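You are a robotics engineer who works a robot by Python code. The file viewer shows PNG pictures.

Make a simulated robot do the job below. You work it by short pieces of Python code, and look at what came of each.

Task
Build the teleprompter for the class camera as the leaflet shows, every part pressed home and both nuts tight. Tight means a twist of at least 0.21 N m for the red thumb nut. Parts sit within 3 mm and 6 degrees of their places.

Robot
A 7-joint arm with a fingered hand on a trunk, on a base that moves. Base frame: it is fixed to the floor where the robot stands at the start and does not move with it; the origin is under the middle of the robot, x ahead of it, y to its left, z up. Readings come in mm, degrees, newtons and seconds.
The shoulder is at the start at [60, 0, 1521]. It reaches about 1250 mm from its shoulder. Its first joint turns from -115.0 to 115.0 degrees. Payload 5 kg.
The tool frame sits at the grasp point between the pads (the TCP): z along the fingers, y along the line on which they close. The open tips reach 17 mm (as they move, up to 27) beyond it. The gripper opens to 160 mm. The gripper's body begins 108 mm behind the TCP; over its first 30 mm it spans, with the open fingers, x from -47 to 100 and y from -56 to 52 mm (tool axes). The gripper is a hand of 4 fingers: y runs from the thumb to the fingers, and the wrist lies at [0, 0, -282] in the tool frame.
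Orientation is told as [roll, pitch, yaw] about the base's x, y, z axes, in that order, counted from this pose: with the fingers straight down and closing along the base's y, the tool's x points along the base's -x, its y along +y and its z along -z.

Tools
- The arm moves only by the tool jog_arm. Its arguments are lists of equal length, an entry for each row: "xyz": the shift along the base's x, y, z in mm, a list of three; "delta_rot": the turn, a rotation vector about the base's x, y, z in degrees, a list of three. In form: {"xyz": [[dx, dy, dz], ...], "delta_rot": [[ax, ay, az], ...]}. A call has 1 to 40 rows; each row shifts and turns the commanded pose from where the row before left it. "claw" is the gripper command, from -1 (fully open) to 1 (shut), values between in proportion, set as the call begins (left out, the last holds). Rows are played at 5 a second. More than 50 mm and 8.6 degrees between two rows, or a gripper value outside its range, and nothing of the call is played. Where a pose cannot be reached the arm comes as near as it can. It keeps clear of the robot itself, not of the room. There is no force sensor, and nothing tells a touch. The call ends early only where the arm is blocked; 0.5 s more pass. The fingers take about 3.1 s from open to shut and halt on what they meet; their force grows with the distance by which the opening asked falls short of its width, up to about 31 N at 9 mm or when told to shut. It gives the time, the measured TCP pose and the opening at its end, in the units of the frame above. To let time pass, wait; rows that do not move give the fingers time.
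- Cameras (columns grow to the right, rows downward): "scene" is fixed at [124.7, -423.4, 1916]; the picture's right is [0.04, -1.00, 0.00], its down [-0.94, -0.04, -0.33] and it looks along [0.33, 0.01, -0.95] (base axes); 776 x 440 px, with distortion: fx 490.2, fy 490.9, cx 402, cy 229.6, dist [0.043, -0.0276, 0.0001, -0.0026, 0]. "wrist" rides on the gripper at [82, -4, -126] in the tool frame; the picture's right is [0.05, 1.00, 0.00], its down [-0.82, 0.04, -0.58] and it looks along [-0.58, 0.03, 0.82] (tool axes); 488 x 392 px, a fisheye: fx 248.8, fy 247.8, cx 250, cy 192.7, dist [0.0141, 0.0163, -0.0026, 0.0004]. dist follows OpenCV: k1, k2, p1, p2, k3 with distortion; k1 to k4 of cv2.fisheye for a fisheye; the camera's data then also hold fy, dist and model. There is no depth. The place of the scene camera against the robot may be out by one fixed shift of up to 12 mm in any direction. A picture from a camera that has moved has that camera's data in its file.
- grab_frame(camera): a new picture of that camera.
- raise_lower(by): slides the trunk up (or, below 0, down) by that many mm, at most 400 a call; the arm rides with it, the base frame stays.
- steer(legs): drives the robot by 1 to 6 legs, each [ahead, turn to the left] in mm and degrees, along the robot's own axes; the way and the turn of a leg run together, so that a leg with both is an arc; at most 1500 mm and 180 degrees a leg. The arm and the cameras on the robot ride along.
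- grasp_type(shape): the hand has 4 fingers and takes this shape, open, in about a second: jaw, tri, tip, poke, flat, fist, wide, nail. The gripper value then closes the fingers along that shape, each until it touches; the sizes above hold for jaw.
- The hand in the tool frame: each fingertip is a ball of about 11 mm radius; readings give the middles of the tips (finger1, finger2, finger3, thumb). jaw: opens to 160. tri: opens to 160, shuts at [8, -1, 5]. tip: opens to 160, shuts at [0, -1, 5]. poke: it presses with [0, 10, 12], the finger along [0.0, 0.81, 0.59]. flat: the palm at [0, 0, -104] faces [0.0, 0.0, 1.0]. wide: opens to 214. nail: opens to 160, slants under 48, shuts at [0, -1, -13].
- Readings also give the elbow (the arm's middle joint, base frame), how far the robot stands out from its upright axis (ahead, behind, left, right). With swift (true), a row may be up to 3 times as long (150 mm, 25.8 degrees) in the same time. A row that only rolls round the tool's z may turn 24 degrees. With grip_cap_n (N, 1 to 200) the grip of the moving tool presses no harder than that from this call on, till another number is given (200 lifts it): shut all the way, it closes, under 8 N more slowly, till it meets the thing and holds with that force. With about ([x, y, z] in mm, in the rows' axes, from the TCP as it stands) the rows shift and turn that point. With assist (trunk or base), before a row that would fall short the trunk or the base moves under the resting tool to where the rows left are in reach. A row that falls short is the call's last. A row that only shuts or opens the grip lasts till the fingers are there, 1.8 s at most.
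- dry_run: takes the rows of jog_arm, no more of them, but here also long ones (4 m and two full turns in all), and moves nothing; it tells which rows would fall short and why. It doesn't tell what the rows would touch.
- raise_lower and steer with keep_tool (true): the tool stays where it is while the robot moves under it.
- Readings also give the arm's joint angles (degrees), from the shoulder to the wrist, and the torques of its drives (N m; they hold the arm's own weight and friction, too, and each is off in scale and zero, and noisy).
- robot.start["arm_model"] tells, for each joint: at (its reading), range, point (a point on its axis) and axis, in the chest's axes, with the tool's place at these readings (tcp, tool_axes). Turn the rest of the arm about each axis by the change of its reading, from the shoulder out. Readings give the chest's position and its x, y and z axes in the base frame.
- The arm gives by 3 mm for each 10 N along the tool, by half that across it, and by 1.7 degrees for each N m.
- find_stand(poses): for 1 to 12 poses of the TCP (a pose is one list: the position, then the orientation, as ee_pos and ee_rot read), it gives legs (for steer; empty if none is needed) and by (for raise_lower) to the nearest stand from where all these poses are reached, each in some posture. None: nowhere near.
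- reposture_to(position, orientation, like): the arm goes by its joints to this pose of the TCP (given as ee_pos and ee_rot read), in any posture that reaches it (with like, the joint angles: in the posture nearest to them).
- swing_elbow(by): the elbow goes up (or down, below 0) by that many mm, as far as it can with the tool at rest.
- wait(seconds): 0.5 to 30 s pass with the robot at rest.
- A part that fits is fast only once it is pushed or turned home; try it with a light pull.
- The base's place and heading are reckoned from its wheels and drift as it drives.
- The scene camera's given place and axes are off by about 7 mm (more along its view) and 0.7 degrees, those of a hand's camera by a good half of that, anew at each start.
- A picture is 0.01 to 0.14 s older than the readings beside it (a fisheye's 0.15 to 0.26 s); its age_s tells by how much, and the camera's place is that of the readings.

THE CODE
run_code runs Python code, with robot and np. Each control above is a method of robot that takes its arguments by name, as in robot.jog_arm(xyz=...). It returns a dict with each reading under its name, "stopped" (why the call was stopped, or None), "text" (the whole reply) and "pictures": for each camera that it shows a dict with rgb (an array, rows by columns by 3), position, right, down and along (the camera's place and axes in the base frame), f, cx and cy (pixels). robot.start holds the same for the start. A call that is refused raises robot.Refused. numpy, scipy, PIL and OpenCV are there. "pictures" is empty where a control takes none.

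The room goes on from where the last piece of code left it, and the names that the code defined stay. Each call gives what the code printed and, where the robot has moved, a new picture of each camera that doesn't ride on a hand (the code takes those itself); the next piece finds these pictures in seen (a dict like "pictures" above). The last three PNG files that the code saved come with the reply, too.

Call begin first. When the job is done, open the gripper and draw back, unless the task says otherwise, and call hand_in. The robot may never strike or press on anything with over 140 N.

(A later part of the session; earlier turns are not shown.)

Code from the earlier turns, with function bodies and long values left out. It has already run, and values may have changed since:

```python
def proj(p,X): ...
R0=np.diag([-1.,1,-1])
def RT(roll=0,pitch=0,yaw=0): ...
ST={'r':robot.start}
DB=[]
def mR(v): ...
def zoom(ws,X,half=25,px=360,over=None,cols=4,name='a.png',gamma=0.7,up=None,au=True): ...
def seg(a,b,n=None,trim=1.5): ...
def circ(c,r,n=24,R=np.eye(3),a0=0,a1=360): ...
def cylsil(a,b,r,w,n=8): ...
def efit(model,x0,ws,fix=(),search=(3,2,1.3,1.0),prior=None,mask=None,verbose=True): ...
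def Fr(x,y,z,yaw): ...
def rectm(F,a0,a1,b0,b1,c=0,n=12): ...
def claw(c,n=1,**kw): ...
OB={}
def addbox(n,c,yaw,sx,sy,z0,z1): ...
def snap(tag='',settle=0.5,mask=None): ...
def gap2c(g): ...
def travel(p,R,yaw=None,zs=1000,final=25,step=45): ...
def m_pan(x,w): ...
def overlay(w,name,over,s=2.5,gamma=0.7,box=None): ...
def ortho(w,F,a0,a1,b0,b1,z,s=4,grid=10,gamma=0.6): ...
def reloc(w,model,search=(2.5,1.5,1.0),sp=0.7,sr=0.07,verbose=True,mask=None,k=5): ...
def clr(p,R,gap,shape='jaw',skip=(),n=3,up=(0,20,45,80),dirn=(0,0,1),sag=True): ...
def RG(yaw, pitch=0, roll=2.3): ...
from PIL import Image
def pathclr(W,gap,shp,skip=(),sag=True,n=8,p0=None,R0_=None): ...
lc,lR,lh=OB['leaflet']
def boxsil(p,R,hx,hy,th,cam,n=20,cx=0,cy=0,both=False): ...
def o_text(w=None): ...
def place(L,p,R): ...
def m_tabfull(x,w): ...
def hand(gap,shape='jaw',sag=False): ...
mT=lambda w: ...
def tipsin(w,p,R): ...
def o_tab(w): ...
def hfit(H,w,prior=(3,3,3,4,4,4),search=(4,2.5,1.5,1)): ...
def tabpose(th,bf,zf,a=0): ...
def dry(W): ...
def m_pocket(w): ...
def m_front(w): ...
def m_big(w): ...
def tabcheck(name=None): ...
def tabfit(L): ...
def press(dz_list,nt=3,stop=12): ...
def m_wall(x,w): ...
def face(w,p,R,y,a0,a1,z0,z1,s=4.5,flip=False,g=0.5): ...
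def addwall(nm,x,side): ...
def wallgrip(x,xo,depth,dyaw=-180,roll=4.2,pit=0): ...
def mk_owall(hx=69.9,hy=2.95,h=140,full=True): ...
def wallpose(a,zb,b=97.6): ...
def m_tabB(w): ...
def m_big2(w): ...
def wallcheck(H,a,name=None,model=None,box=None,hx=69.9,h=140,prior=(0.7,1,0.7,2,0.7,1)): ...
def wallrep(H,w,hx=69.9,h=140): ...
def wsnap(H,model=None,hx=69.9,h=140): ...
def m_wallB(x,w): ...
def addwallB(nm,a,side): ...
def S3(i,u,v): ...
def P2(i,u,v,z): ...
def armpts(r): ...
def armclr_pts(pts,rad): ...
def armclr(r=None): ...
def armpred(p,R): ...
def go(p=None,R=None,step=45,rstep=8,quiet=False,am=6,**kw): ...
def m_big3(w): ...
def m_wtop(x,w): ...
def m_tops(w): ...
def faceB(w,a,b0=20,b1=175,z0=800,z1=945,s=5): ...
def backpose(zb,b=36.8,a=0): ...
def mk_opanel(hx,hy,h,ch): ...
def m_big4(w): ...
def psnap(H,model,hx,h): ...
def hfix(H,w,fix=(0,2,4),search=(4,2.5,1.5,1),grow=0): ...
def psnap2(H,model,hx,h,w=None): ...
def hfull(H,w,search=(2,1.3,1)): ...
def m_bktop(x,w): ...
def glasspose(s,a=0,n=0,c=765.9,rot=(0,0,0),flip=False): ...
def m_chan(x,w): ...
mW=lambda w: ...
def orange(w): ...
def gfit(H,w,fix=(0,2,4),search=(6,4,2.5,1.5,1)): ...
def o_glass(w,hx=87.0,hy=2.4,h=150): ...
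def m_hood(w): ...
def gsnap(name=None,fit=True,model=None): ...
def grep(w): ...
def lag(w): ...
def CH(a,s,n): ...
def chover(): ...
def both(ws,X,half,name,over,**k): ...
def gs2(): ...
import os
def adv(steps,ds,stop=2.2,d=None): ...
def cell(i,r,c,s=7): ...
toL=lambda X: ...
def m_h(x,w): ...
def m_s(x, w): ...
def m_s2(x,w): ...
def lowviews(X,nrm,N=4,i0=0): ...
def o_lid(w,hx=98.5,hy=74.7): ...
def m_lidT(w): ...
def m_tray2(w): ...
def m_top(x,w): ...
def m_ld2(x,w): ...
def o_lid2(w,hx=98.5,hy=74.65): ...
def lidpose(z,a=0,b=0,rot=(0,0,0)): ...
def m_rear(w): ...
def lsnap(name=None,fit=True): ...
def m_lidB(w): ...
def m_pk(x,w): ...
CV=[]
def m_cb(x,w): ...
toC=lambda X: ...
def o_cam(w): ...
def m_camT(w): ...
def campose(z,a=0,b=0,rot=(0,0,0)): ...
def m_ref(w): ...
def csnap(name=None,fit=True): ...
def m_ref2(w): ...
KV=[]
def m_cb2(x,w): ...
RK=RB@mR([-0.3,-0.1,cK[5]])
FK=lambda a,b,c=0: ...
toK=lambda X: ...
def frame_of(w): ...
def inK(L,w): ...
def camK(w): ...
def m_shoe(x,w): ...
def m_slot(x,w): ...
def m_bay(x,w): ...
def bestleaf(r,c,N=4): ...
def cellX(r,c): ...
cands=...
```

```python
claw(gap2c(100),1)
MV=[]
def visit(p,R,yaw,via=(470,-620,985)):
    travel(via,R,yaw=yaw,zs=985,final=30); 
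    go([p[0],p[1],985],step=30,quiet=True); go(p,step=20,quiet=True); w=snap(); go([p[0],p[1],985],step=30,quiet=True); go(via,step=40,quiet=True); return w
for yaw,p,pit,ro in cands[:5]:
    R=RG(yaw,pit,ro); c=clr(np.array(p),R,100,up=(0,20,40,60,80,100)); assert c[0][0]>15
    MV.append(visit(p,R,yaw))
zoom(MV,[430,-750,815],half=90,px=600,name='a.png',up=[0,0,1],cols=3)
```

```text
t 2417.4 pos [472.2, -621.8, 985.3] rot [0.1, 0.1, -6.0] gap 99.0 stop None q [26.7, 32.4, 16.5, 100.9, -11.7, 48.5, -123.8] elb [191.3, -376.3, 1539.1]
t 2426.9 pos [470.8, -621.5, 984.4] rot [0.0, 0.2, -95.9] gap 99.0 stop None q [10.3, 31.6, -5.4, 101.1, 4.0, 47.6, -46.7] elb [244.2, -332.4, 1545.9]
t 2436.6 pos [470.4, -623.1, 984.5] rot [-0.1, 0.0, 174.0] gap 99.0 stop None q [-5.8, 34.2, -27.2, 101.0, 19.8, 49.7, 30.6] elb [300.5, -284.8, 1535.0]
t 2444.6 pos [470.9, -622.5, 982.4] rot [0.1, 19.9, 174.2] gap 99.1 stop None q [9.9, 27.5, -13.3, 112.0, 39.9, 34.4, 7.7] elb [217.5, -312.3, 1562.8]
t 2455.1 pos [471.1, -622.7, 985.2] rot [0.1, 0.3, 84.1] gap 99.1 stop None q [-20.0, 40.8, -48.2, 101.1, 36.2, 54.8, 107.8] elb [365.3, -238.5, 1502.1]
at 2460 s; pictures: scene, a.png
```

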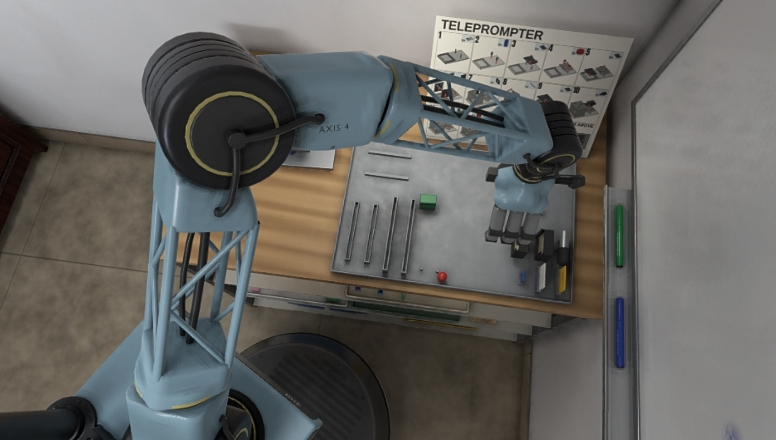

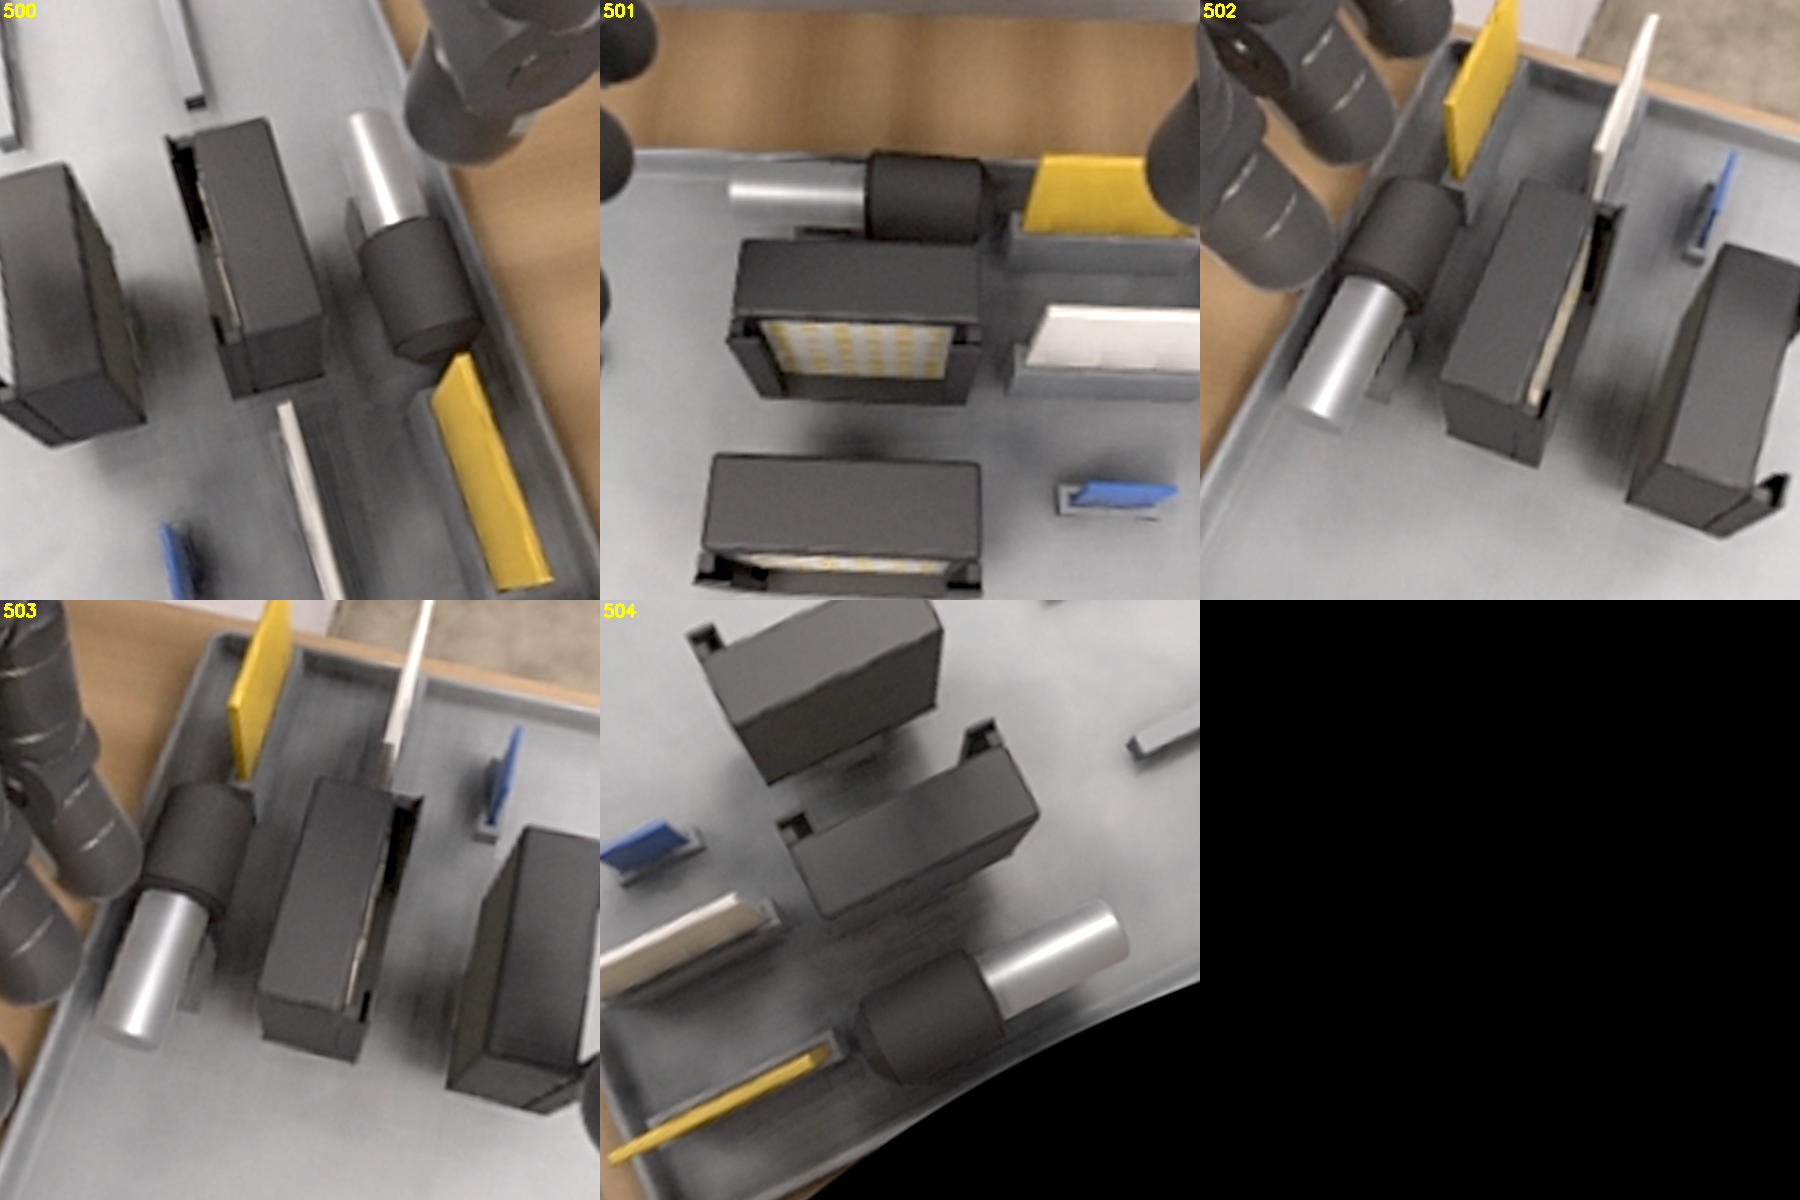

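```python
def m_lt(x,w): return m_pan(x,w)
l1=efit(m_lt,[447.6,-686.5,851,-6.5,30,11],MV); l2=efit(m_lt,[441.5,-740.5,851,-6.5,30,11],MV)
def m_mic(x,w):
    F=Fr(*x[:4]); return cylsil(F(2,0),F(38,0),x[4],w,12)+cylsil(F(-30,0),F(-3,0),x[5],w,10)
mc=efit(m_mic,[438.5,-783.6,822,-5.1,8.5,14.5],MV)
fy=efit(m_pan,[361.5,-773.4,849,-6.9,26.7,1.4],MV); fw=efit(m_pan,[366.85,-728.25,849,-6.8,26.7,1.4],MV); sd=efit(m_pan,[371,-690.25,817,-5.9,12,1.2],MV)
ov=lambda w:[l[0] for l in m_lt(l1,w)+m_lt(l2,w)+m_mic(mc,w)+m_pan(fy,w)+m_pan(fw,w)+m_pan(sd,w)]
ims=[]
for v in MV:
    zoom([v],[415,-740,825],half=90,px=600,name='t1.png',up=[0,0,1],over=ov(v)); ims.append(np.array(Image.open('t1.png')))
os.remove('t1.png'); ims.append(ims[0]*0)
Image.fromarray(np.vstack([np.hstack(ims[:3]),np.hstack(ims[3:])])).save('a.png')
```

```text
[ 447.33 -686.66  852.55   -6.     30.62   10.1 ] mad 0.23 n 243 sd [0.04 0.05 0.13 0.12 0.04 0.04]
[ 440.7  -740.66  852.79   -6.36   30.07   10.22] mad 0.20 n 252 sd [0.05 0.04 0.11 0.12 0.05 0.04]
[ 434.91 -787.34  812.71   -6.92   10.22   14.63] mad 0.15 n 169 sd [146.05  17.04   0.98   0.13   0.09   0.14]
[ 361.76 -774.16  849.46   -6.06   26.98    0.  ] mad 0.16 n 212 sd [0.04 0.05 0.1  0.14 0.04 0.04]
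[ 366.97 -727.66  848.26   -6.75   26.77    1.44] mad 0.25 n 230 sd [0.04 0.05 0.1  0.17 0.04 0.05]
[ 371.26 -690.76  817.27   -6.38   12.17    0.85] mad 0.22 n 241 sd [0.05 0.06 0.15 0.47 0.04 0.05]
at 2460 s; pictures: a.png
```

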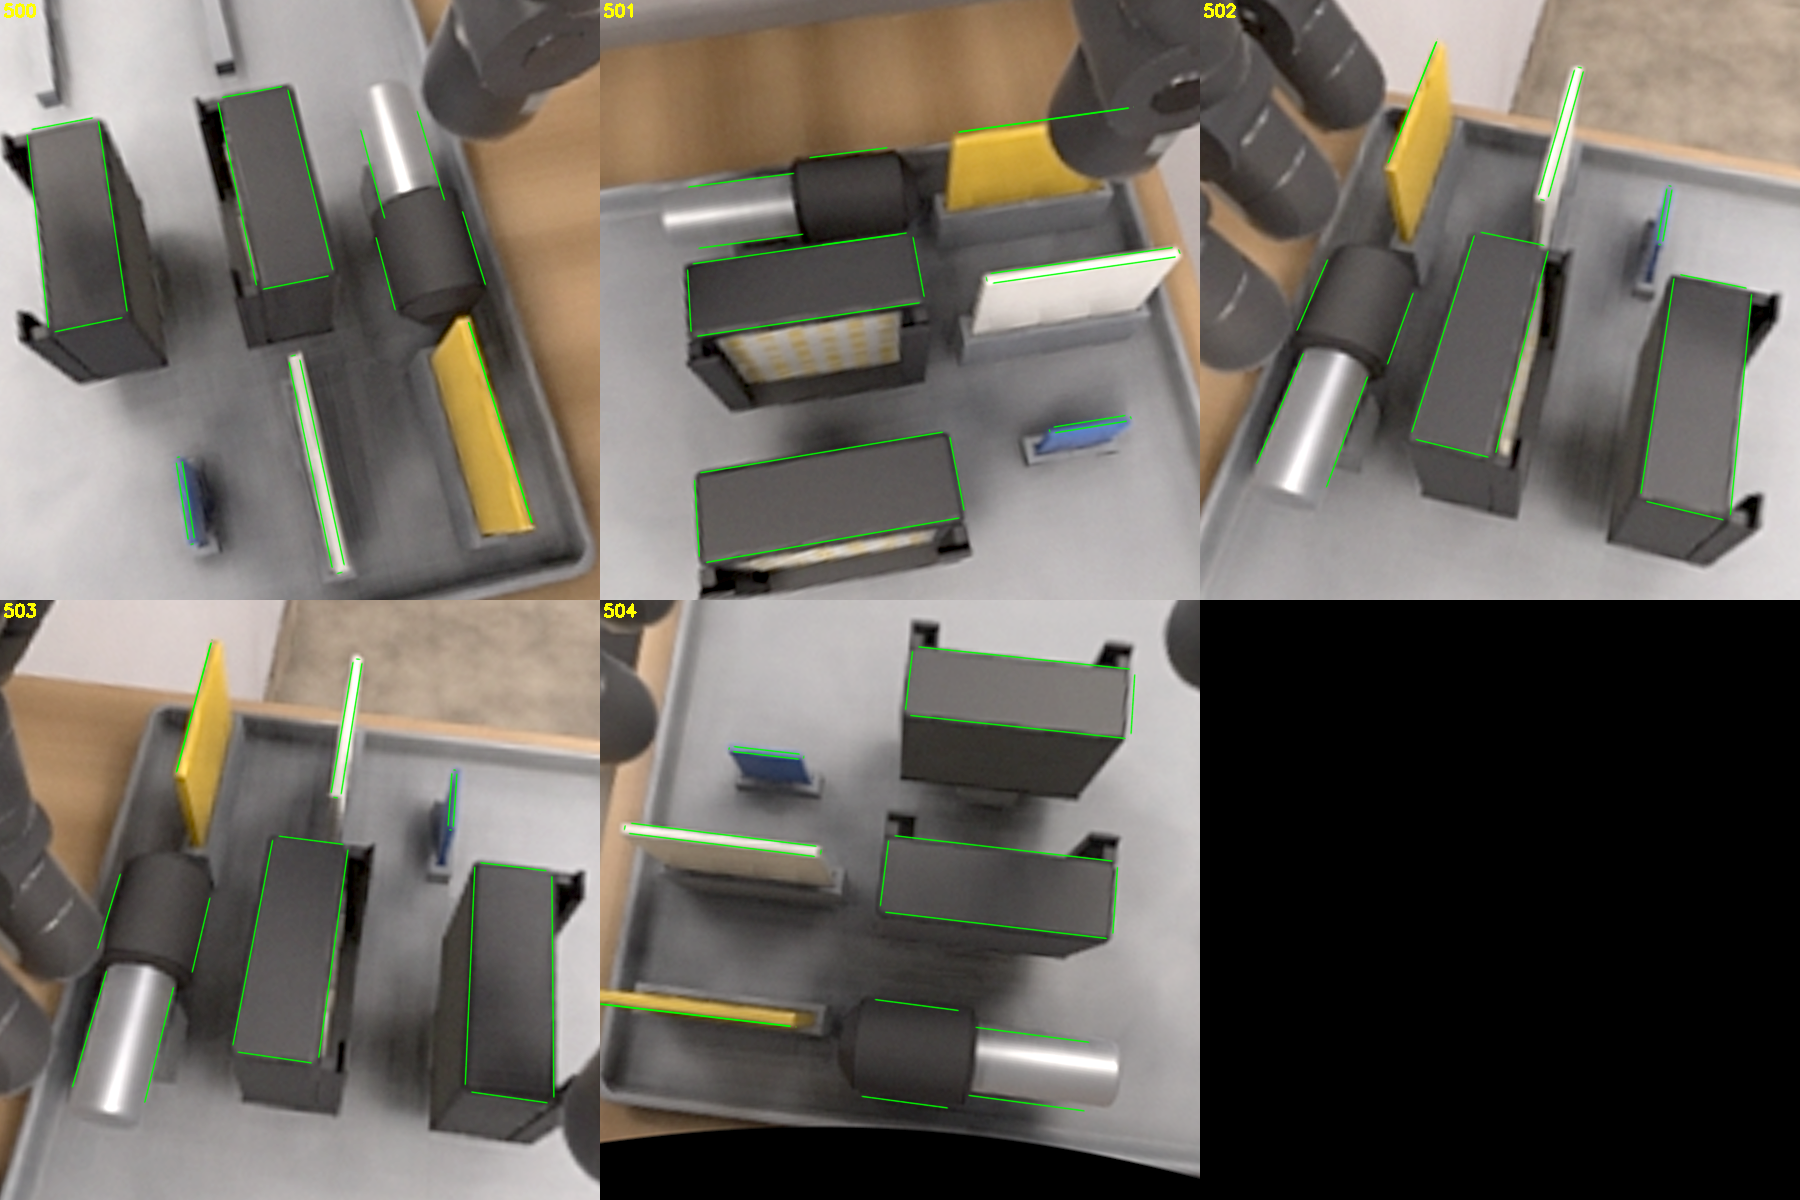

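```python
def m_right(w): return m_lt(l1,w)+m_lt(l2,w)+m_pan(fw,w)
for v in MV: reloc(v,m_right)
l1=efit(m_lt,l1,MV,search=(1.5,1)); l2=efit(m_lt,l2,MV,search=(1.5,1))
mc=efit(m_mic,[438.5,-787.8,812.7,-6.5,10.2,14.6],MV,fix=(0,),search=(1.5,1))
FM=Fr(*mc[:4]); RM=mR([0,0,mc[3]])
Image.fromarray(np.hstack([ortho(v,FM,-50,55,-30,40,0,s=5) for v in MV])).save('a.png')
```

```text
reloc [-0.03  0.02  0.13  0.   -0.   -0.  ] mad 0.15 n 145 true-cmd [ 0.88 -1.87 -0.65] [0.13 0.08 0.03]
reloc [-0.07 -0.01  0.2  -0.    0.    0.  ] mad 0.16 n 146 true-cmd [ 2.14  0.2  -0.07] [ 0.21 -0.09  0.1 ]
reloc [-0.38  0.26 -0.35  0.   -0.   -0.01] mad 0.16 n 161 true-cmd [ 0.07 -0.32 -1.68] [0.12 0.04 0.1 ]
reloc [-0.42 -0.18 -1.24 -0.   -0.   -0.  ] mad 0.20 n 159 true-cmd [ 0.59 -1.6  -1.18] [-0.02  0.09  0.15]
reloc [ 1.16 -0.33  0.56 -0.    0.   -0.01] mad 0.16 n 163 true-cmd [ 0.52 -1.07  0.54] [-0.28  0.17  0.22]
[ 447.31 -686.54  852.57   -6.03   30.64   10.02] mad 0.20 n 273 sd [0.03 0.04 0.11 0.12 0.04 0.04]
[ 440.84 -740.65  852.99   -6.28   30.31   10.22] mad 0.23 n 249 sd [0.06 0.04 0.12 0.12 0.06 0.04]
[ 438.5  -786.66  815.03   -7.01   10.14   14.57] mad 0.17 n 182 sd [0.11 0.27 0.13 0.05 0.07]
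at 2460 s; pictures: a.png
```

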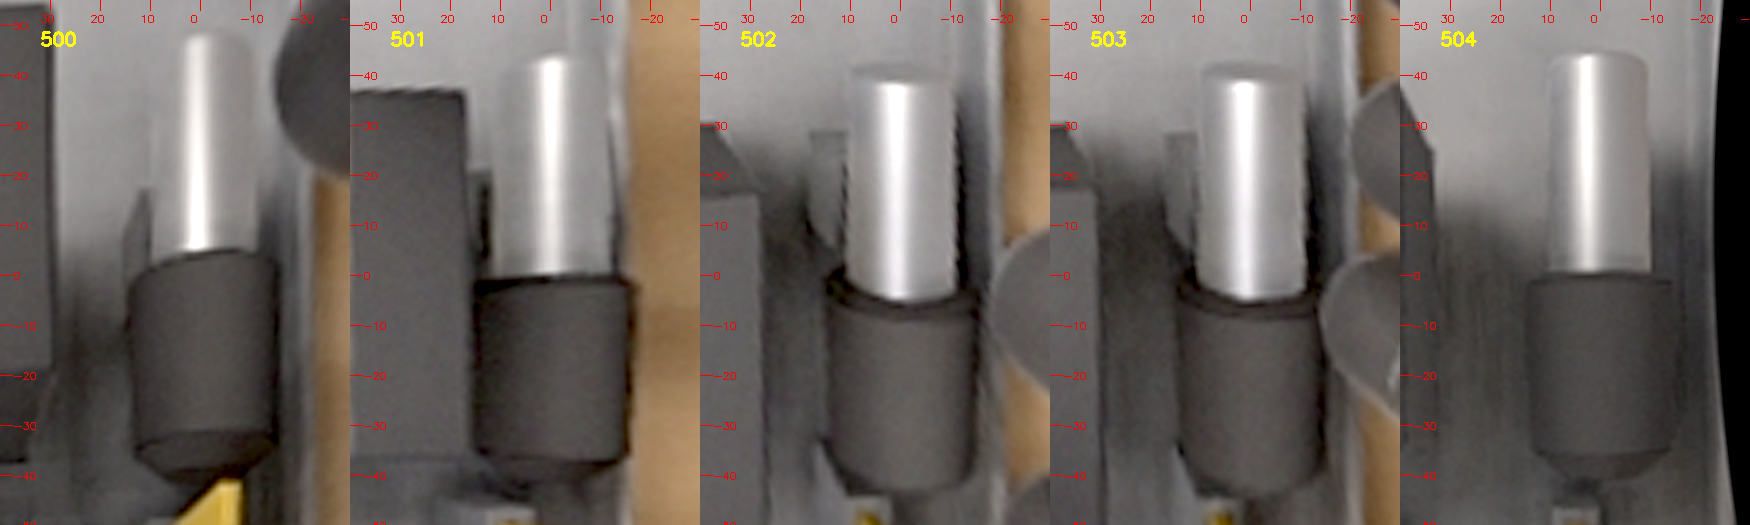

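```python
for nm,l in(('light1',l1),('light2',l2)):
    F=Fr(*l[:4]); addbox(nm,F(0,0),l[3],61,20.5,803,853); addbox(nm+'r1',F(27.5,14),l[3],6,9,803,849); addbox(nm+'r2',F(-27.5,14),l[3],6,9,803,849); addbox(nm+'h',F(0,0),l[3],24,24,785,803)
addbox('mic',FM(21.5,0),mc[3],43,20,805,825); addbox('foam',FM(-20,0),mc[3],40,27,801.5,828.5); addbox('mhold',FM(10,0),mc[3],24,22,785,797)
def micgrip(s,yaw,pit,roll,dyaw=0,off=(0,-0.7,5)):
    # roll about the mic axis first (pinch line stays square to it), lean about the pinch line
    R=mR([0,0,mc[3]+dyaw])@mR([roll,0,0])@mR([0,pit,0])@mR([0,0,yaw])@mR([3,0,0])@R0
    return FM(s,0,0)-R@np.array(off),R
res=[]
for shp in('tip','tri','jaw','nail'):
  for yaw in(0,-180):
    for s in(25,30,35,38):
      for pit in range(-30,76,15):
        for roll in range(-30,41,10):
          for dy in(0,-12):
            p,R=micgrip(s,yaw,pit,roll,dy,off=(0,-0.7,5) if shp!='nail' else (0,-1,-12))
            c=clr(p,R,28,shp,skip=('mic',),up=(0,12),sag=False); res.append((c[0][0],shp,yaw,s,pit,roll,dy,c))
res.sort(key=lambda r:-r[0])
for shp in('tip','tri','jaw','nail'): print(*[r for r in res if r[1]==shp][:7],sep='\n')
```

```text
(-4.4, 'tip', 0, 38, 60, 0, 0, [(-4.4, 'ledge'), (-0.5, 'gbar'), (1.2, 'leaflet')])
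(-7.1, 'tip', 0, 35, 45, -10, 0, [(-7.1, 'table'), (-5.6, 'gbar'), (-3.8, 'light1r1')])
(-7.2, 'tip', 0, 35, 60, 0, 0, [(-7.2, 'ledge'), (1.0, 'gbar'), (2.6, 'light2')])
(-7.7, 'tip', 0, 30, 45, -10, 0, [(-7.7, 'light1r1'), (-7.1, 'table'), (-3.2, 'light1')])
(-8.4, 'tip', 0, 38, 45, -10, 0, [(-8.4, 'gbar'), (-7.1, 'table'), (-3.1, 'ledge')])
(-9.0, 'tip', 0, 25, 15, -20, -12, [(-9.0, 'table'), (-8.5, 'light1r1'), (-7.6, 'light1')])
(-9.0, 'tip', 0, 30, 15, -20, -12, [(-9.0, 'table'), (-5.9, 'ledge'), (-5.4, 'gbar')])
(-5.4, 'tri', 0, 38, 60, 0, 0, [(-5.4, 'light2'), (-4.4, 'ledge'), (-0.5, 'gbar')])
(-7.8, 'tri', 0, 35, 60, 0, 0, [(-7.8, 'light2'), (-7.2, 'ledge'), (1.0, 'gbar')])
(-9.2, 'tri', -180, 38, -30, -20, -12, [(-9.2, 'light2r1'), (-7.3, 'light2'), (-6.7, 'wall')])
(-10.6, 'tri', -180, 30, -15, -20, -12, [(-10.6, 'ledge'), (-8.0, 'light2r1'), (-7.2, 'light2')])
(-10.7, 'tri', -180, 35, -15, -20, -12, [(-10.7, 'ledge'), (-4.0, 'wall'), (-3.2, 'light2r1')])
(-10.7, 'tri', -180, 38, -15, -20, -12, [(-10.7, 'ledge'), (-4.1, 'wall'), (-0.4, 'light2r1')])
(-11.5, 'tri', -180, 38, -30, -30, -12, [(-11.5, 'light1'), (-8.6, 'light2r1'), (-7.1, 'ledge')])
(4.7, 'jaw', -180, 38, 30, -30, -12, [(4.7, 'foam'), (4.9, 'table'), (6.2, 'ledge')])
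(3.6, 'jaw', -180, 35, 45, -30, -12, [(3.6, 'rim1'), (4.9, 'table'), (5.5, 'ledge')])
(3.6, 'jaw', -180, 38, 45, -30, -12, [(3.6, 'rim1'), (4.9, 'table'), (5.5, 'ledge')])
(3.5, 'jaw', -180, 38, 30, -30, 0, [(3.5, 'light2'), (4.9, 'table'), (6.3, 'foam')])
(3.3, 'jaw', -180, 30, 45, -30, -12, [(3.3, 'light2'), (3.6, 'rim1'), (4.9, 'table')])
(3.0, 'jaw', -180, 35, 30, -30, -12, [(3.0, 'foam'), (4.9, 'table'), (6.2, 'ledge')])
(2.7, 'jaw', -180, 38, 30, -20, 0, [(2.7, 'light2'), (2.7, 'rim1'), (3.6, 'ledge')])
(-11.0, 'nail', 0, 30, 15, -10, -12, [(-11.0, 'ledge'), (-8.9, 'light1r1'), (-8.6, 'light1')])
(-11.1, 'nail', 0, 35, 15, -10, -12, [(-11.1, 'ledge'), (-7.5, 'gbar'), (-4.0, 'table')])
(-11.1, 'nail', 0, 38, 15, -10, -12, [(-11.1, 'ledge'), (-7.4, 'gbar'), (-4.0, 'table')])
(-12.8, 'nail', -180, 30, 0, -30, 0, [(-12.8, 'ledge'), (-11.7, 'light2r1'), (-11.5, 'light2')])
(-12.8, 'nail', -180, 35, 0, -30, 0, [(-12.8, 'ledge'), (-8.7, 'wall'), (-6.7, 'light2r1')])
(-12.8, 'nail', -180, 38, 0, -30, 0, [(-12.8, 'ledge'), (-8.7, 'wall'), (-3.9, 'table')])
(-13.0, 'nail', 0, 38, 0, -10, -12, [(-13.0, 'light1'), (-9.7, 'ledge'), (-8.0, 'light1r1')])
at 2460 s; pictures: none, as the robot has not moved
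```

```python
L2=('light2','light2r1','light2r2'); L1=('light1','light1r1','light1r2')
def srch(shp,ss,pits,rolls,dys,skip,gap=28,yaws=(0,-180),N=6):
    res=[]
    for yaw in yaws:
      for s in ss:
        for pit in pits:
          for roll in rolls:
            for dy in dys:
              p,R=micgrip(s,yaw,pit,roll,dy); c=clr(p,R,gap,shp,skip=skip,up=(0,12),sag=False); res.append((c[0][0],shp,yaw,s,pit,roll,dy,c))
    res.sort(key=lambda r:-r[0]); print(*res[:N],sep='\n'); print()
srch('jaw',(30,34,37),(48,52,56,60),range(-36,-9,4),(0,-6),('mic',))
srch('jaw',(10,20,30,37),(-6,0,6),range(-44,-9,4),(0,),('mic','foam')+L2)
srch('jaw',(10,20,30,37),(-6,0,6),range(-44,-9,4),(0,),('mic','foam')+L2+L1)
```

```text
(3.4, 'jaw', -180, 34, 48, -32, -6, [(3.4, 'rim1'), (4.1, 'table'), (4.2, 'light2')])
(3.4, 'jaw', -180, 37, 48, -32, -6, [(3.4, 'rim1'), (4.1, 'table'), (6.6, 'light2')])
(2.9, 'jaw', -180, 37, 48, -32, 0, [(2.9, 'rim1'), (4.1, 'light2'), (4.1, 'table')])
(2.7, 'jaw', -180, 34, 48, -36, -6, [(2.7, 'table'), (4.8, 'light2'), (5.1, 'mhold')])
(2.7, 'jaw', -180, 34, 52, -36, 0, [(2.7, 'table'), (2.8, 'light2'), (3.5, 'mhold')])
(2.7, 'jaw', -180, 34, 52, -36, -6, [(2.7, 'table'), (4.9, 'rim1'), (5.0, 'light2')])

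(4.1, 'jaw', -180, 37, 6, -24, 0, [(4.1, 'light1'), (6.4, 'ledge'), (7.2, 'table')])
(3.3, 'jaw', -180, 37, 6, -28, 0, [(3.3, 'light1'), (5.6, 'table'), (7.8, 'mhold')])
(2.6, 'jaw', -180, 37, 6, -32, 0, [(2.6, 'light1'), (4.1, 'table'), (6.8, 'mhold')])
(2.4, 'jaw', -180, 37, 6, -20, 0, [(2.4, 'ledge'), (5.2, 'light1'), (8.9, 'table')])
(2.0, 'jaw', -180, 37, 6, -36, 0, [(2.0, 'light1'), (2.6, 'table'), (6.0, 'mhold')])
(1.5, 'jaw', -180, 37, 0, -20, 0, [(1.5, 'light1'), (2.4, 'ledge'), (8.9, 'table')])

(7.2, 'jaw', -180, 37, -6, -24, 0, [(7.2, 'table'), (7.4, 'ledge'), (8.8, 'mhold')])
(7.2, 'jaw', -180, 37, 0, -24, 0, [(7.2, 'table'), (7.3, 'ledge'), (8.8, 'mhold')])
(6.4, 'jaw', -180, 37, 6, -24, 0, [(6.4, 'ledge'), (7.2, 'table'), (8.8, 'mhold')])
(5.6, 'jaw', -180, 37, -6, -28, 0, [(5.6, 'table'), (7.8, 'mhold'), (12.1, 'ledge')])
(5.6, 'jaw', -180, 37, 0, -28, 0, [(5.6, 'table'), (7.8, 'mhold'), (12.6, 'ledge')])
(5.6, 'jaw', -180, 37, 6, -28, 0, [(5.6, 'table'), (7.8, 'mhold'), (11.1, 'ledge')])
at 2460 s; pictures: none, as the robot has not moved
```

```python
zoom([MV[i] for i in(0,1,2,3)],FM(20,10,-20),half=25,px=450,name='a.png',up=[0,0,1],gamma=0.9)
print(OB['rim1'],OB['table'],OB['gbar'])
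srch('jaw',(33,35,37),(40,43,46),range(-36,-19,2),(0,-4,-8),('mic',),gap=27,yaws=(-180,),N=10)
```

```text
(array([ 491.9, -820.3,  788. ]), array([[-0.99, -0.11,  0.  ],
       [ 0.11, -0.99,  0.  ],
       [ 0.  ,  0.  ,  1.  ]]), array([177.83,   3.  ,   8.  ])) (array([ 660. , -380. ,  742.5]), array([[ 0.99,  0.11,  0.  ],
       [-0.11,  0.99, -0.  ],
       [-0.  ,  0.  ,  1.  ]]), array([330. , 540. ,  42.5])) (array([ 585., -682.,  789.]), array([[ 0.99,  0.11,  0.  ],
       [-0.11,  0.99, -0.  ],
       [-0.  ,  0.  ,  1.  ]]), array([50.,  4.,  4.]))
(4.4, 'jaw', -180, 35, 40, -32, -8, [(4.4, 'table'), (5.3, 'rim1'), (5.6, 'light2')])
(4.4, 'jaw', -180, 35, 43, -32, -8, [(4.4, 'table'), (4.5, 'rim1'), (5.8, 'light2')])
(4.4, 'jaw', -180, 37, 40, -32, -4, [(4.4, 'table'), (5.1, 'rim1'), (5.5, 'light2')])
(4.4, 'jaw', -180, 37, 40, -32, -8, [(4.4, 'table'), (5.3, 'rim1'), (7.2, 'light2')])
(4.4, 'jaw', -180, 37, 43, -32, -8, [(4.4, 'table'), (4.5, 'rim1'), (7.4, 'light2')])
(4.3, 'jaw', -180, 35, 40, -30, -8, [(4.3, 'rim1'), (5.2, 'table'), (5.4, 'light2')])
(4.3, 'jaw', -180, 37, 40, -30, -8, [(4.3, 'rim1'), (5.2, 'table'), (7.0, 'light2')])
(4.2, 'jaw', -180, 33, 43, -32, -8, [(4.2, 'light2'), (4.4, 'table'), (4.5, 'rim1')])
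(4.2, 'jaw', -180, 37, 43, -32, -4, [(4.2, 'rim1'), (4.4, 'table'), (5.7, 'light2')])
(4.1, 'jaw', -180, 35, 43, -32, -4, [(4.1, 'light2'), (4.2, 'rim1'), (4.4, 'table')])
at 2460 s; pictures: a.png
```

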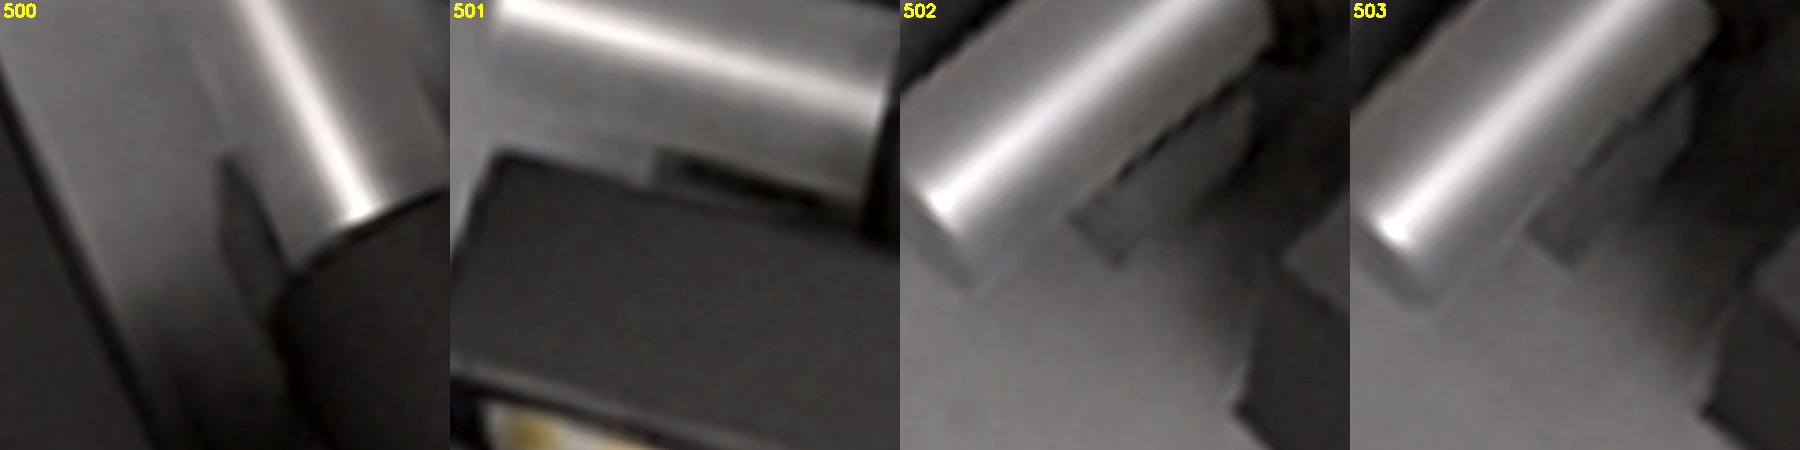

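```python
addbox('mhold',FM(10,0),mc[3],24,22,785,799)
pg_,Rg_=micgrip(35.5,-180,43,-30,-4)
zt=Rg_[:,2]; print(pg_,zt)
for u in(0,5,10,20,30,45,60,90): print(u,clr(pg_-zt*u,Rg_,29,'jaw',up=(0,),sag=False),clr(pg_+RM[:,0]*u+[0,0,u*0.3],Rg_,29,'jaw',up=(0,),sag=False))
print('lift')
for d in([0,0,8],[0,0,17],[20,0,17],[40,0,20],[60,10,25],[80,40,40],[80,80,60]): print(d,clr(pg_+RM@d,Rg_,18,'jaw',up=(0,),sag=False,skip=('mic','foam')))
# placing
Rmk=RK@mR([0,0,-90]); pmk=FK(0,18+10,30)
Rpl=Rmk@RM.T@Rg_; ppl=pmk+Rmk@RM.T@(pg_-mc[:3]); print(toK(ppl),clr(ppl,Rpl,29,'jaw',up=(0,20),sag=False),armpred(ppl+[0,0,25],Rpl))
W=[(np.array([520,-620,985]),RT(0,0,-186)),(np.array([560,-640,900]),Rg_),(pg_-zt*80,Rg_),(pg_,Rg_),(pg_+RM@[80,80,60],Rg_),(np.array([560,-500,960]),Rg_),(np.array([600,-250,970]),Rpl),(ppl+[0,0,25],Rpl),(ppl,Rpl)]
print(dry(W)); print([armpred(*x) for x in W])
```

```text
[ 477.38 -790.22  818.43] [-0.75 -0.27 -0.61]
0 [(1.1, 'mic'), (3.8, 'light2'), (3.8, 'rim1')] [(1.1, 'mic'), (3.8, 'light2'), (3.8, 'rim1')]
5 [(0.8, 'mic'), (5.5, 'light2'), (6.4, 'rim1')] [(0.8, 'mic'), (5.2, 'rim1'), (6.1, 'table')]
10 [(1.3, 'mic'), (7.3, 'light2'), (9.3, 'rim1')] [(1.2, 'mic'), (6.7, 'rim1'), (7.6, 'table')]
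20 [(5.7, 'mic'), (12.5, 'light2'), (14.5, 'ledge')] [(6.7, 'mic'), (9.7, 'rim1'), (10.6, 'table')]
30 [(13.6, 'mic'), (15.7, 'ledge'), (18.8, 'light2')] [(10.2, 'ledge'), (12.7, 'rim1'), (13.6, 'table')]
45 [(13.9, 'ledge'), (26.9, 'mic'), (29.1, 'light2')] [(7.2, 'ledge'), (17.1, 'rim1'), (18.1, 'table')]
60 [(19.0, 'ledge'), (36.4, 'light2'), (36.5, 'leaflet')] [(9.3, 'ledge'), (12.5, 'leaflet'), (21.6, 'rim1')]
90 [(26.8, 'leaflet'), (31.2, 'ledge'), (58.8, 'light2')] [(-9.2, 'leaflet'), (16.4, 'ledge'), (30.6, 'rim1')]
lift
[0, 0, 8] [(6.6, 'light2'), (8.4, 'rim1'), (9.2, 'mhold')]
[0, 0, 17] [(6.6, 'light2'), (10.1, 'ledge'), (15.8, 'mhold')]
[20, 0, 17] [(9.8, 'ledge'), (17.4, 'rim1'), (22.5, 'light2')]
[40, 0, 20] [(8.3, 'ledge'), (20.4, 'rim1'), (27.6, 'table')]
[60, 10, 25] [(15.8, 'leaflet'), (19.4, 'ledge'), (25.6, 'rim1')]
[80, 40, 40] [(5.4, 'leaflet'), (47.6, 'table'), (50.4, 'rim1')]
[80, 80, 60] [(14.8, 'leaflet'), (62.2, 'gbar'), (67.6, 'table')]
[  1.22 -11.02  33.4 ] [(4.5, 'camB'), (9.8, 'shoeB'), (42.5, 'bayB')] (62.1, 'backwall')
every row is in reach
fingertips at the last pose, as now bent (base frame): [[685.0, -157.0, 947.0], [697.0, -137.0, 965.0], [711.0, -116.0, 983.0], [802.0, -148.0, 902.0]]
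[(163.1, 'shelf'), (105.7, 'backwall'), (114.3, 'backwall'), (112.9, 'rwall'), (90.3, 'backwall'), (100.1, 'shelf'), (127.0, 'shelf'), (62.1, 'backwall'), (62.1, 'backwall')]
at 2460 s; pictures: scene
```

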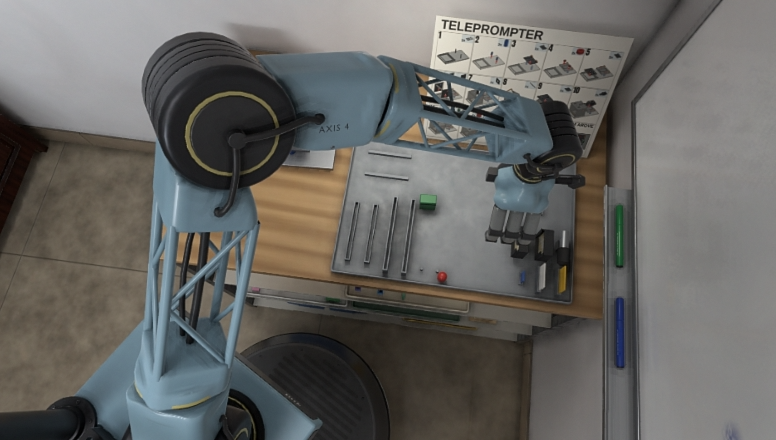

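```python
claw(gap2c(30),2)
W=[(np.array([470,-620,985]),RT(0,0,-186)),(np.array([470,-660,950]),Rg_),(pg_-zt*70+[-10,50,30],Rg_),(pg_-zt*70,Rg_)]
print(pathclr(W,30,'jaw'))
```

```text
[(116.5, 'light1'), (77.6, 'light1'), (34.0, 'light1'), (22.8, 'ledge')]
at 2463 s; pictures: scene
```

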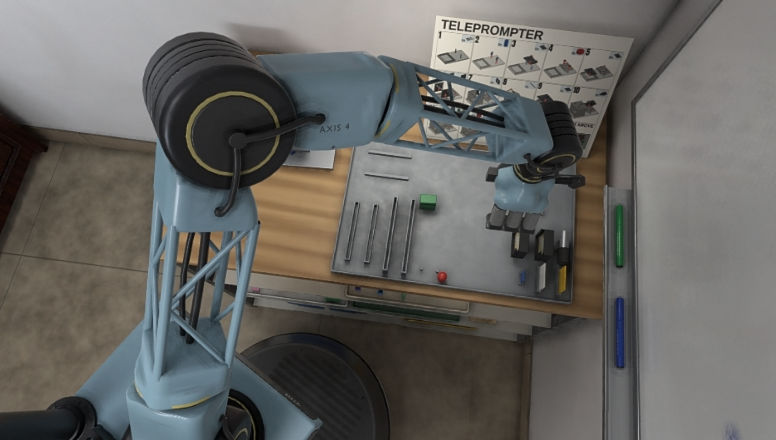

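```python
def o_light(w,h=50):
    c=w['position']; L=rectm(lambda a,b,z=0:np.array([a,b,0.]),-30.4,30.4,-10.1,10.1,n=14)
    for sx in(1,-1):
        if c[1]<-10.1 or sx*c[0]>30.4: L.append(seg([sx*30.4,-10.1,-2],[sx*30.4,-10.1,-h+3],12))
    return L
def m_l(l,w): R=mR([0,0,l[3]]); return place(o_light({'position':R.T@(w['position']-l[:3])}),l[:3],R)
def m_right(w): return m_l(l1,w)+m_l(l2,w)
travel(*W[0],yaw=-186,zs=985); 
for p,R in W[1:]: go(p,R,step=20,rstep=6,quiet=True)
print(ST['r']['joint angles'],armclr())
w=snap(); reloc(w,m_right); overlay(w,'g.png',[l[0] for l in m_right(w)+m_mic(mc,w)],gamma=0.6); MW=[w]
```

```text
t 2465.9 pos [472.5, -622.3, 982.9] rot [0.0, 0.2, 174.2] gap 29.8 stop None q [-4.8, 34.0, -25.9, 101.0, 19.0, 49.2, 31.1] elb [296.3, -287.6, 1533.5]
[-10.9, 81.2, -44.9, 45.7, -1.7, 85.3, 67.7] (119.7, 'backwall')
reloc [ 0.03  0.45  0.49 -0.   -0.   -0.  ] mad 0.16 n 61 true-cmd [ 0.72 -0.18  0.48] [ 0.18 -0.06  0.17]
at 2472 s; pictures: scene, g.png
```

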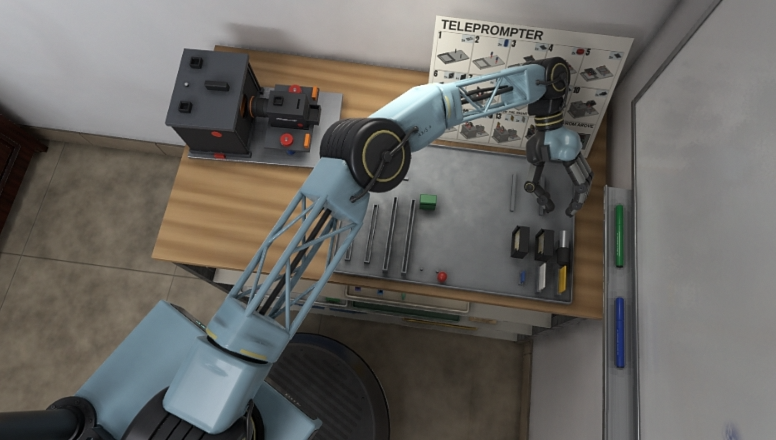

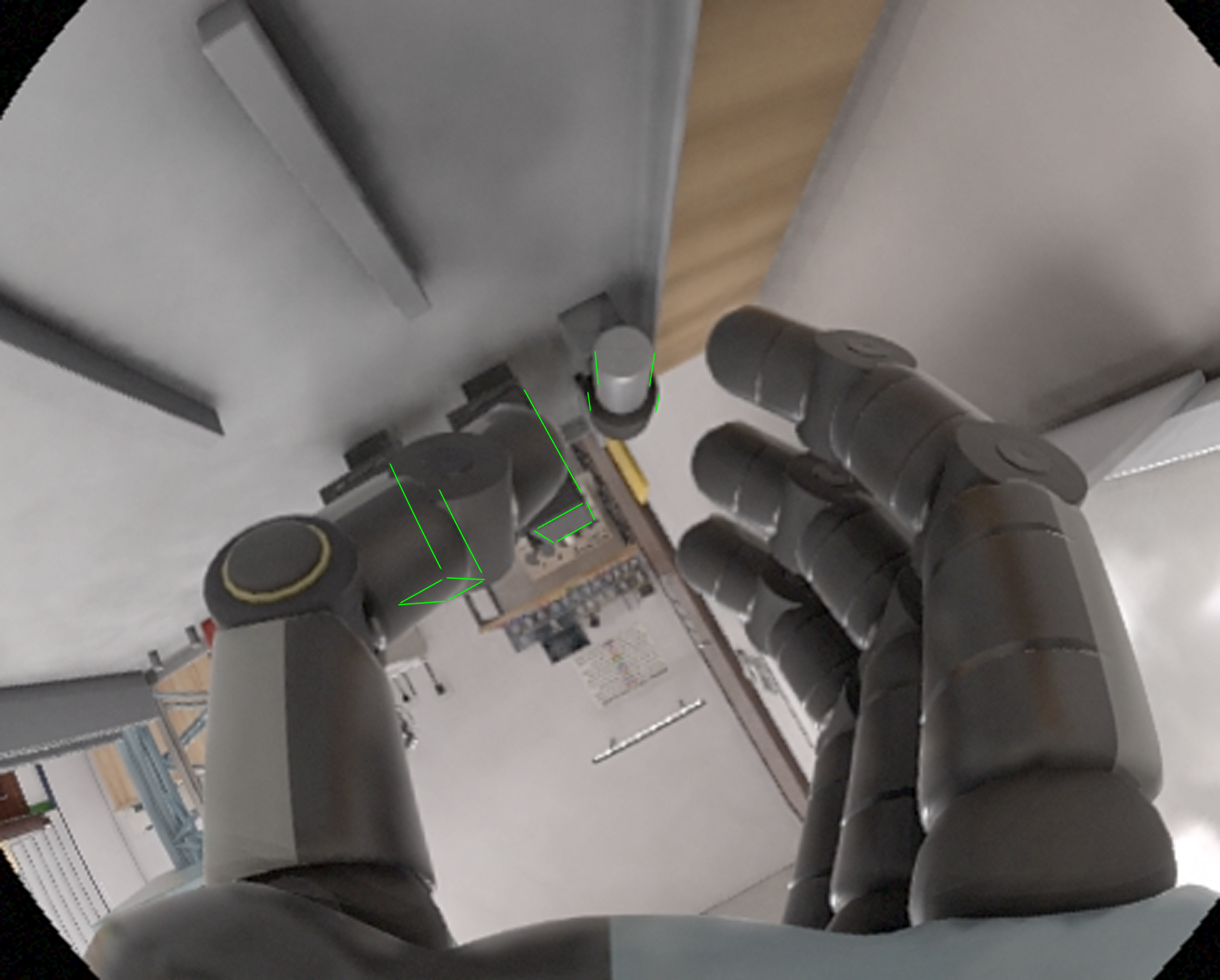

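```python
go(pg_-zt*35,step=8,quiet=True); w=snap(); reloc(w,m_right); MW.append(w)
RY=mR([0,90,0])
def o_mic(w,L_=43,r=10.1,rf=14.6):
    c=w['position']; out=cylsil([3,0,0],[L_-2,0,0],r,w,10)+cylsil([-33,0,0],[-3,0,0],rf,w,8)
    if c[0]>L_+20: out.append(circ([L_,0,0],r,28,RY))
    return out
def m_mic2(x,w):
    R=mR([0,0,x[3]])@mR([0,x[4],0]); return place(o_mic({'position':R.T@(w['position']-x[:3])},x[5]),x[:3],R)
mc2=efit(m_mic2,[438.5,-786.66,815,-7,0,43],MV+MW,fix=(0,),search=(2,1.5,1))
both(MW,FM(30,0,-12),28,'z.png',[l[0] for l in m_mic2(mc2,w)],up=[0,0,1]); 
for f in('t1.png','t2.png'): os.remove(f)
```

```text
reloc [ 0.07  0.61 -0.65 -0.   -0.   -0.  ] mad 0.17 n 97 true-cmd [ 2.96 -1.92 -0.24] [ 0.17 -0.07  0.19]
[ 438.5  -786.54  815.32   -6.55   -1.49   44.23] mad 0.21 n 260 sd [0.08 0.18 0.15 0.26 0.17]
at 2474 s; pictures: scene, z.png
```

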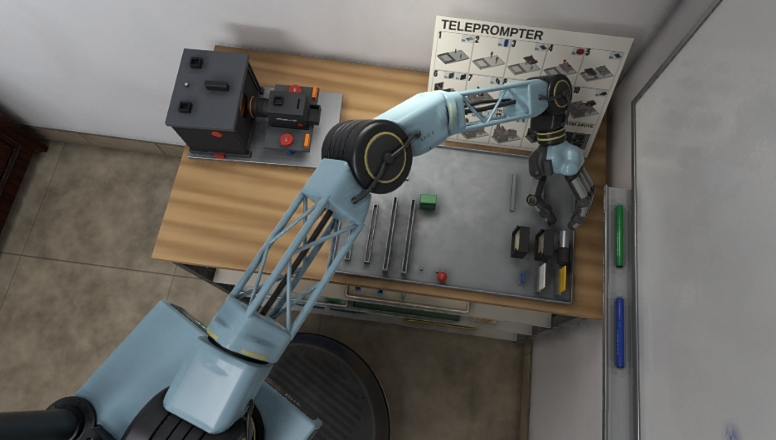

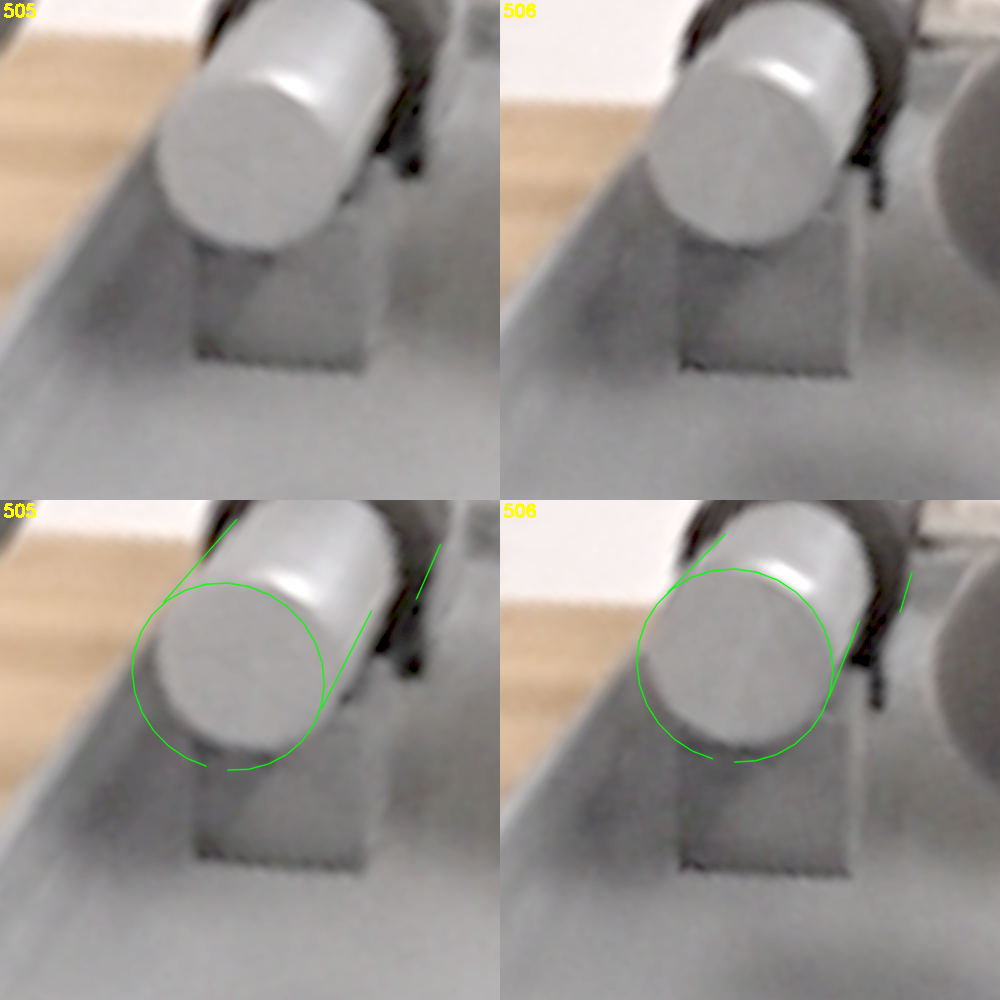

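```python
def m_mic2(x,w):
    R=mR([0,0,x[3]]); return place(o_mic({'position':R.T@(w['position']-x[:3])},x[4],x[5],x[6]),x[:3],R)
mc2=efit(m_mic2,[438.5,-785.8,817.3,-6.5,43,9.4,14.2],MV+MW,fix=(0,),search=(2,1.5,1))
ims=[]
for v in MW+MV[:2]+MV[3:]:
    zoom([v],FM(15,0,-5),half=40,px=500,name='t1.png',up=[0,0,1],over=[l[0] for l in m_mic2(mc2,v)]); ims.append(np.array(Image.open('t1.png')))
os.remove('t1.png'); Image.fromarray(np.vstack([np.hstack(ims[:3]),np.hstack(ims[3:])])).save('a.png')
```

```text
[ 438.5  -786.43  815.67   -7.17   40.52   10.08   14.48] mad 0.20 n 280 sd [0.06 0.12 0.12 0.14 0.04 0.07]
at 2474 s; pictures: a.png
```

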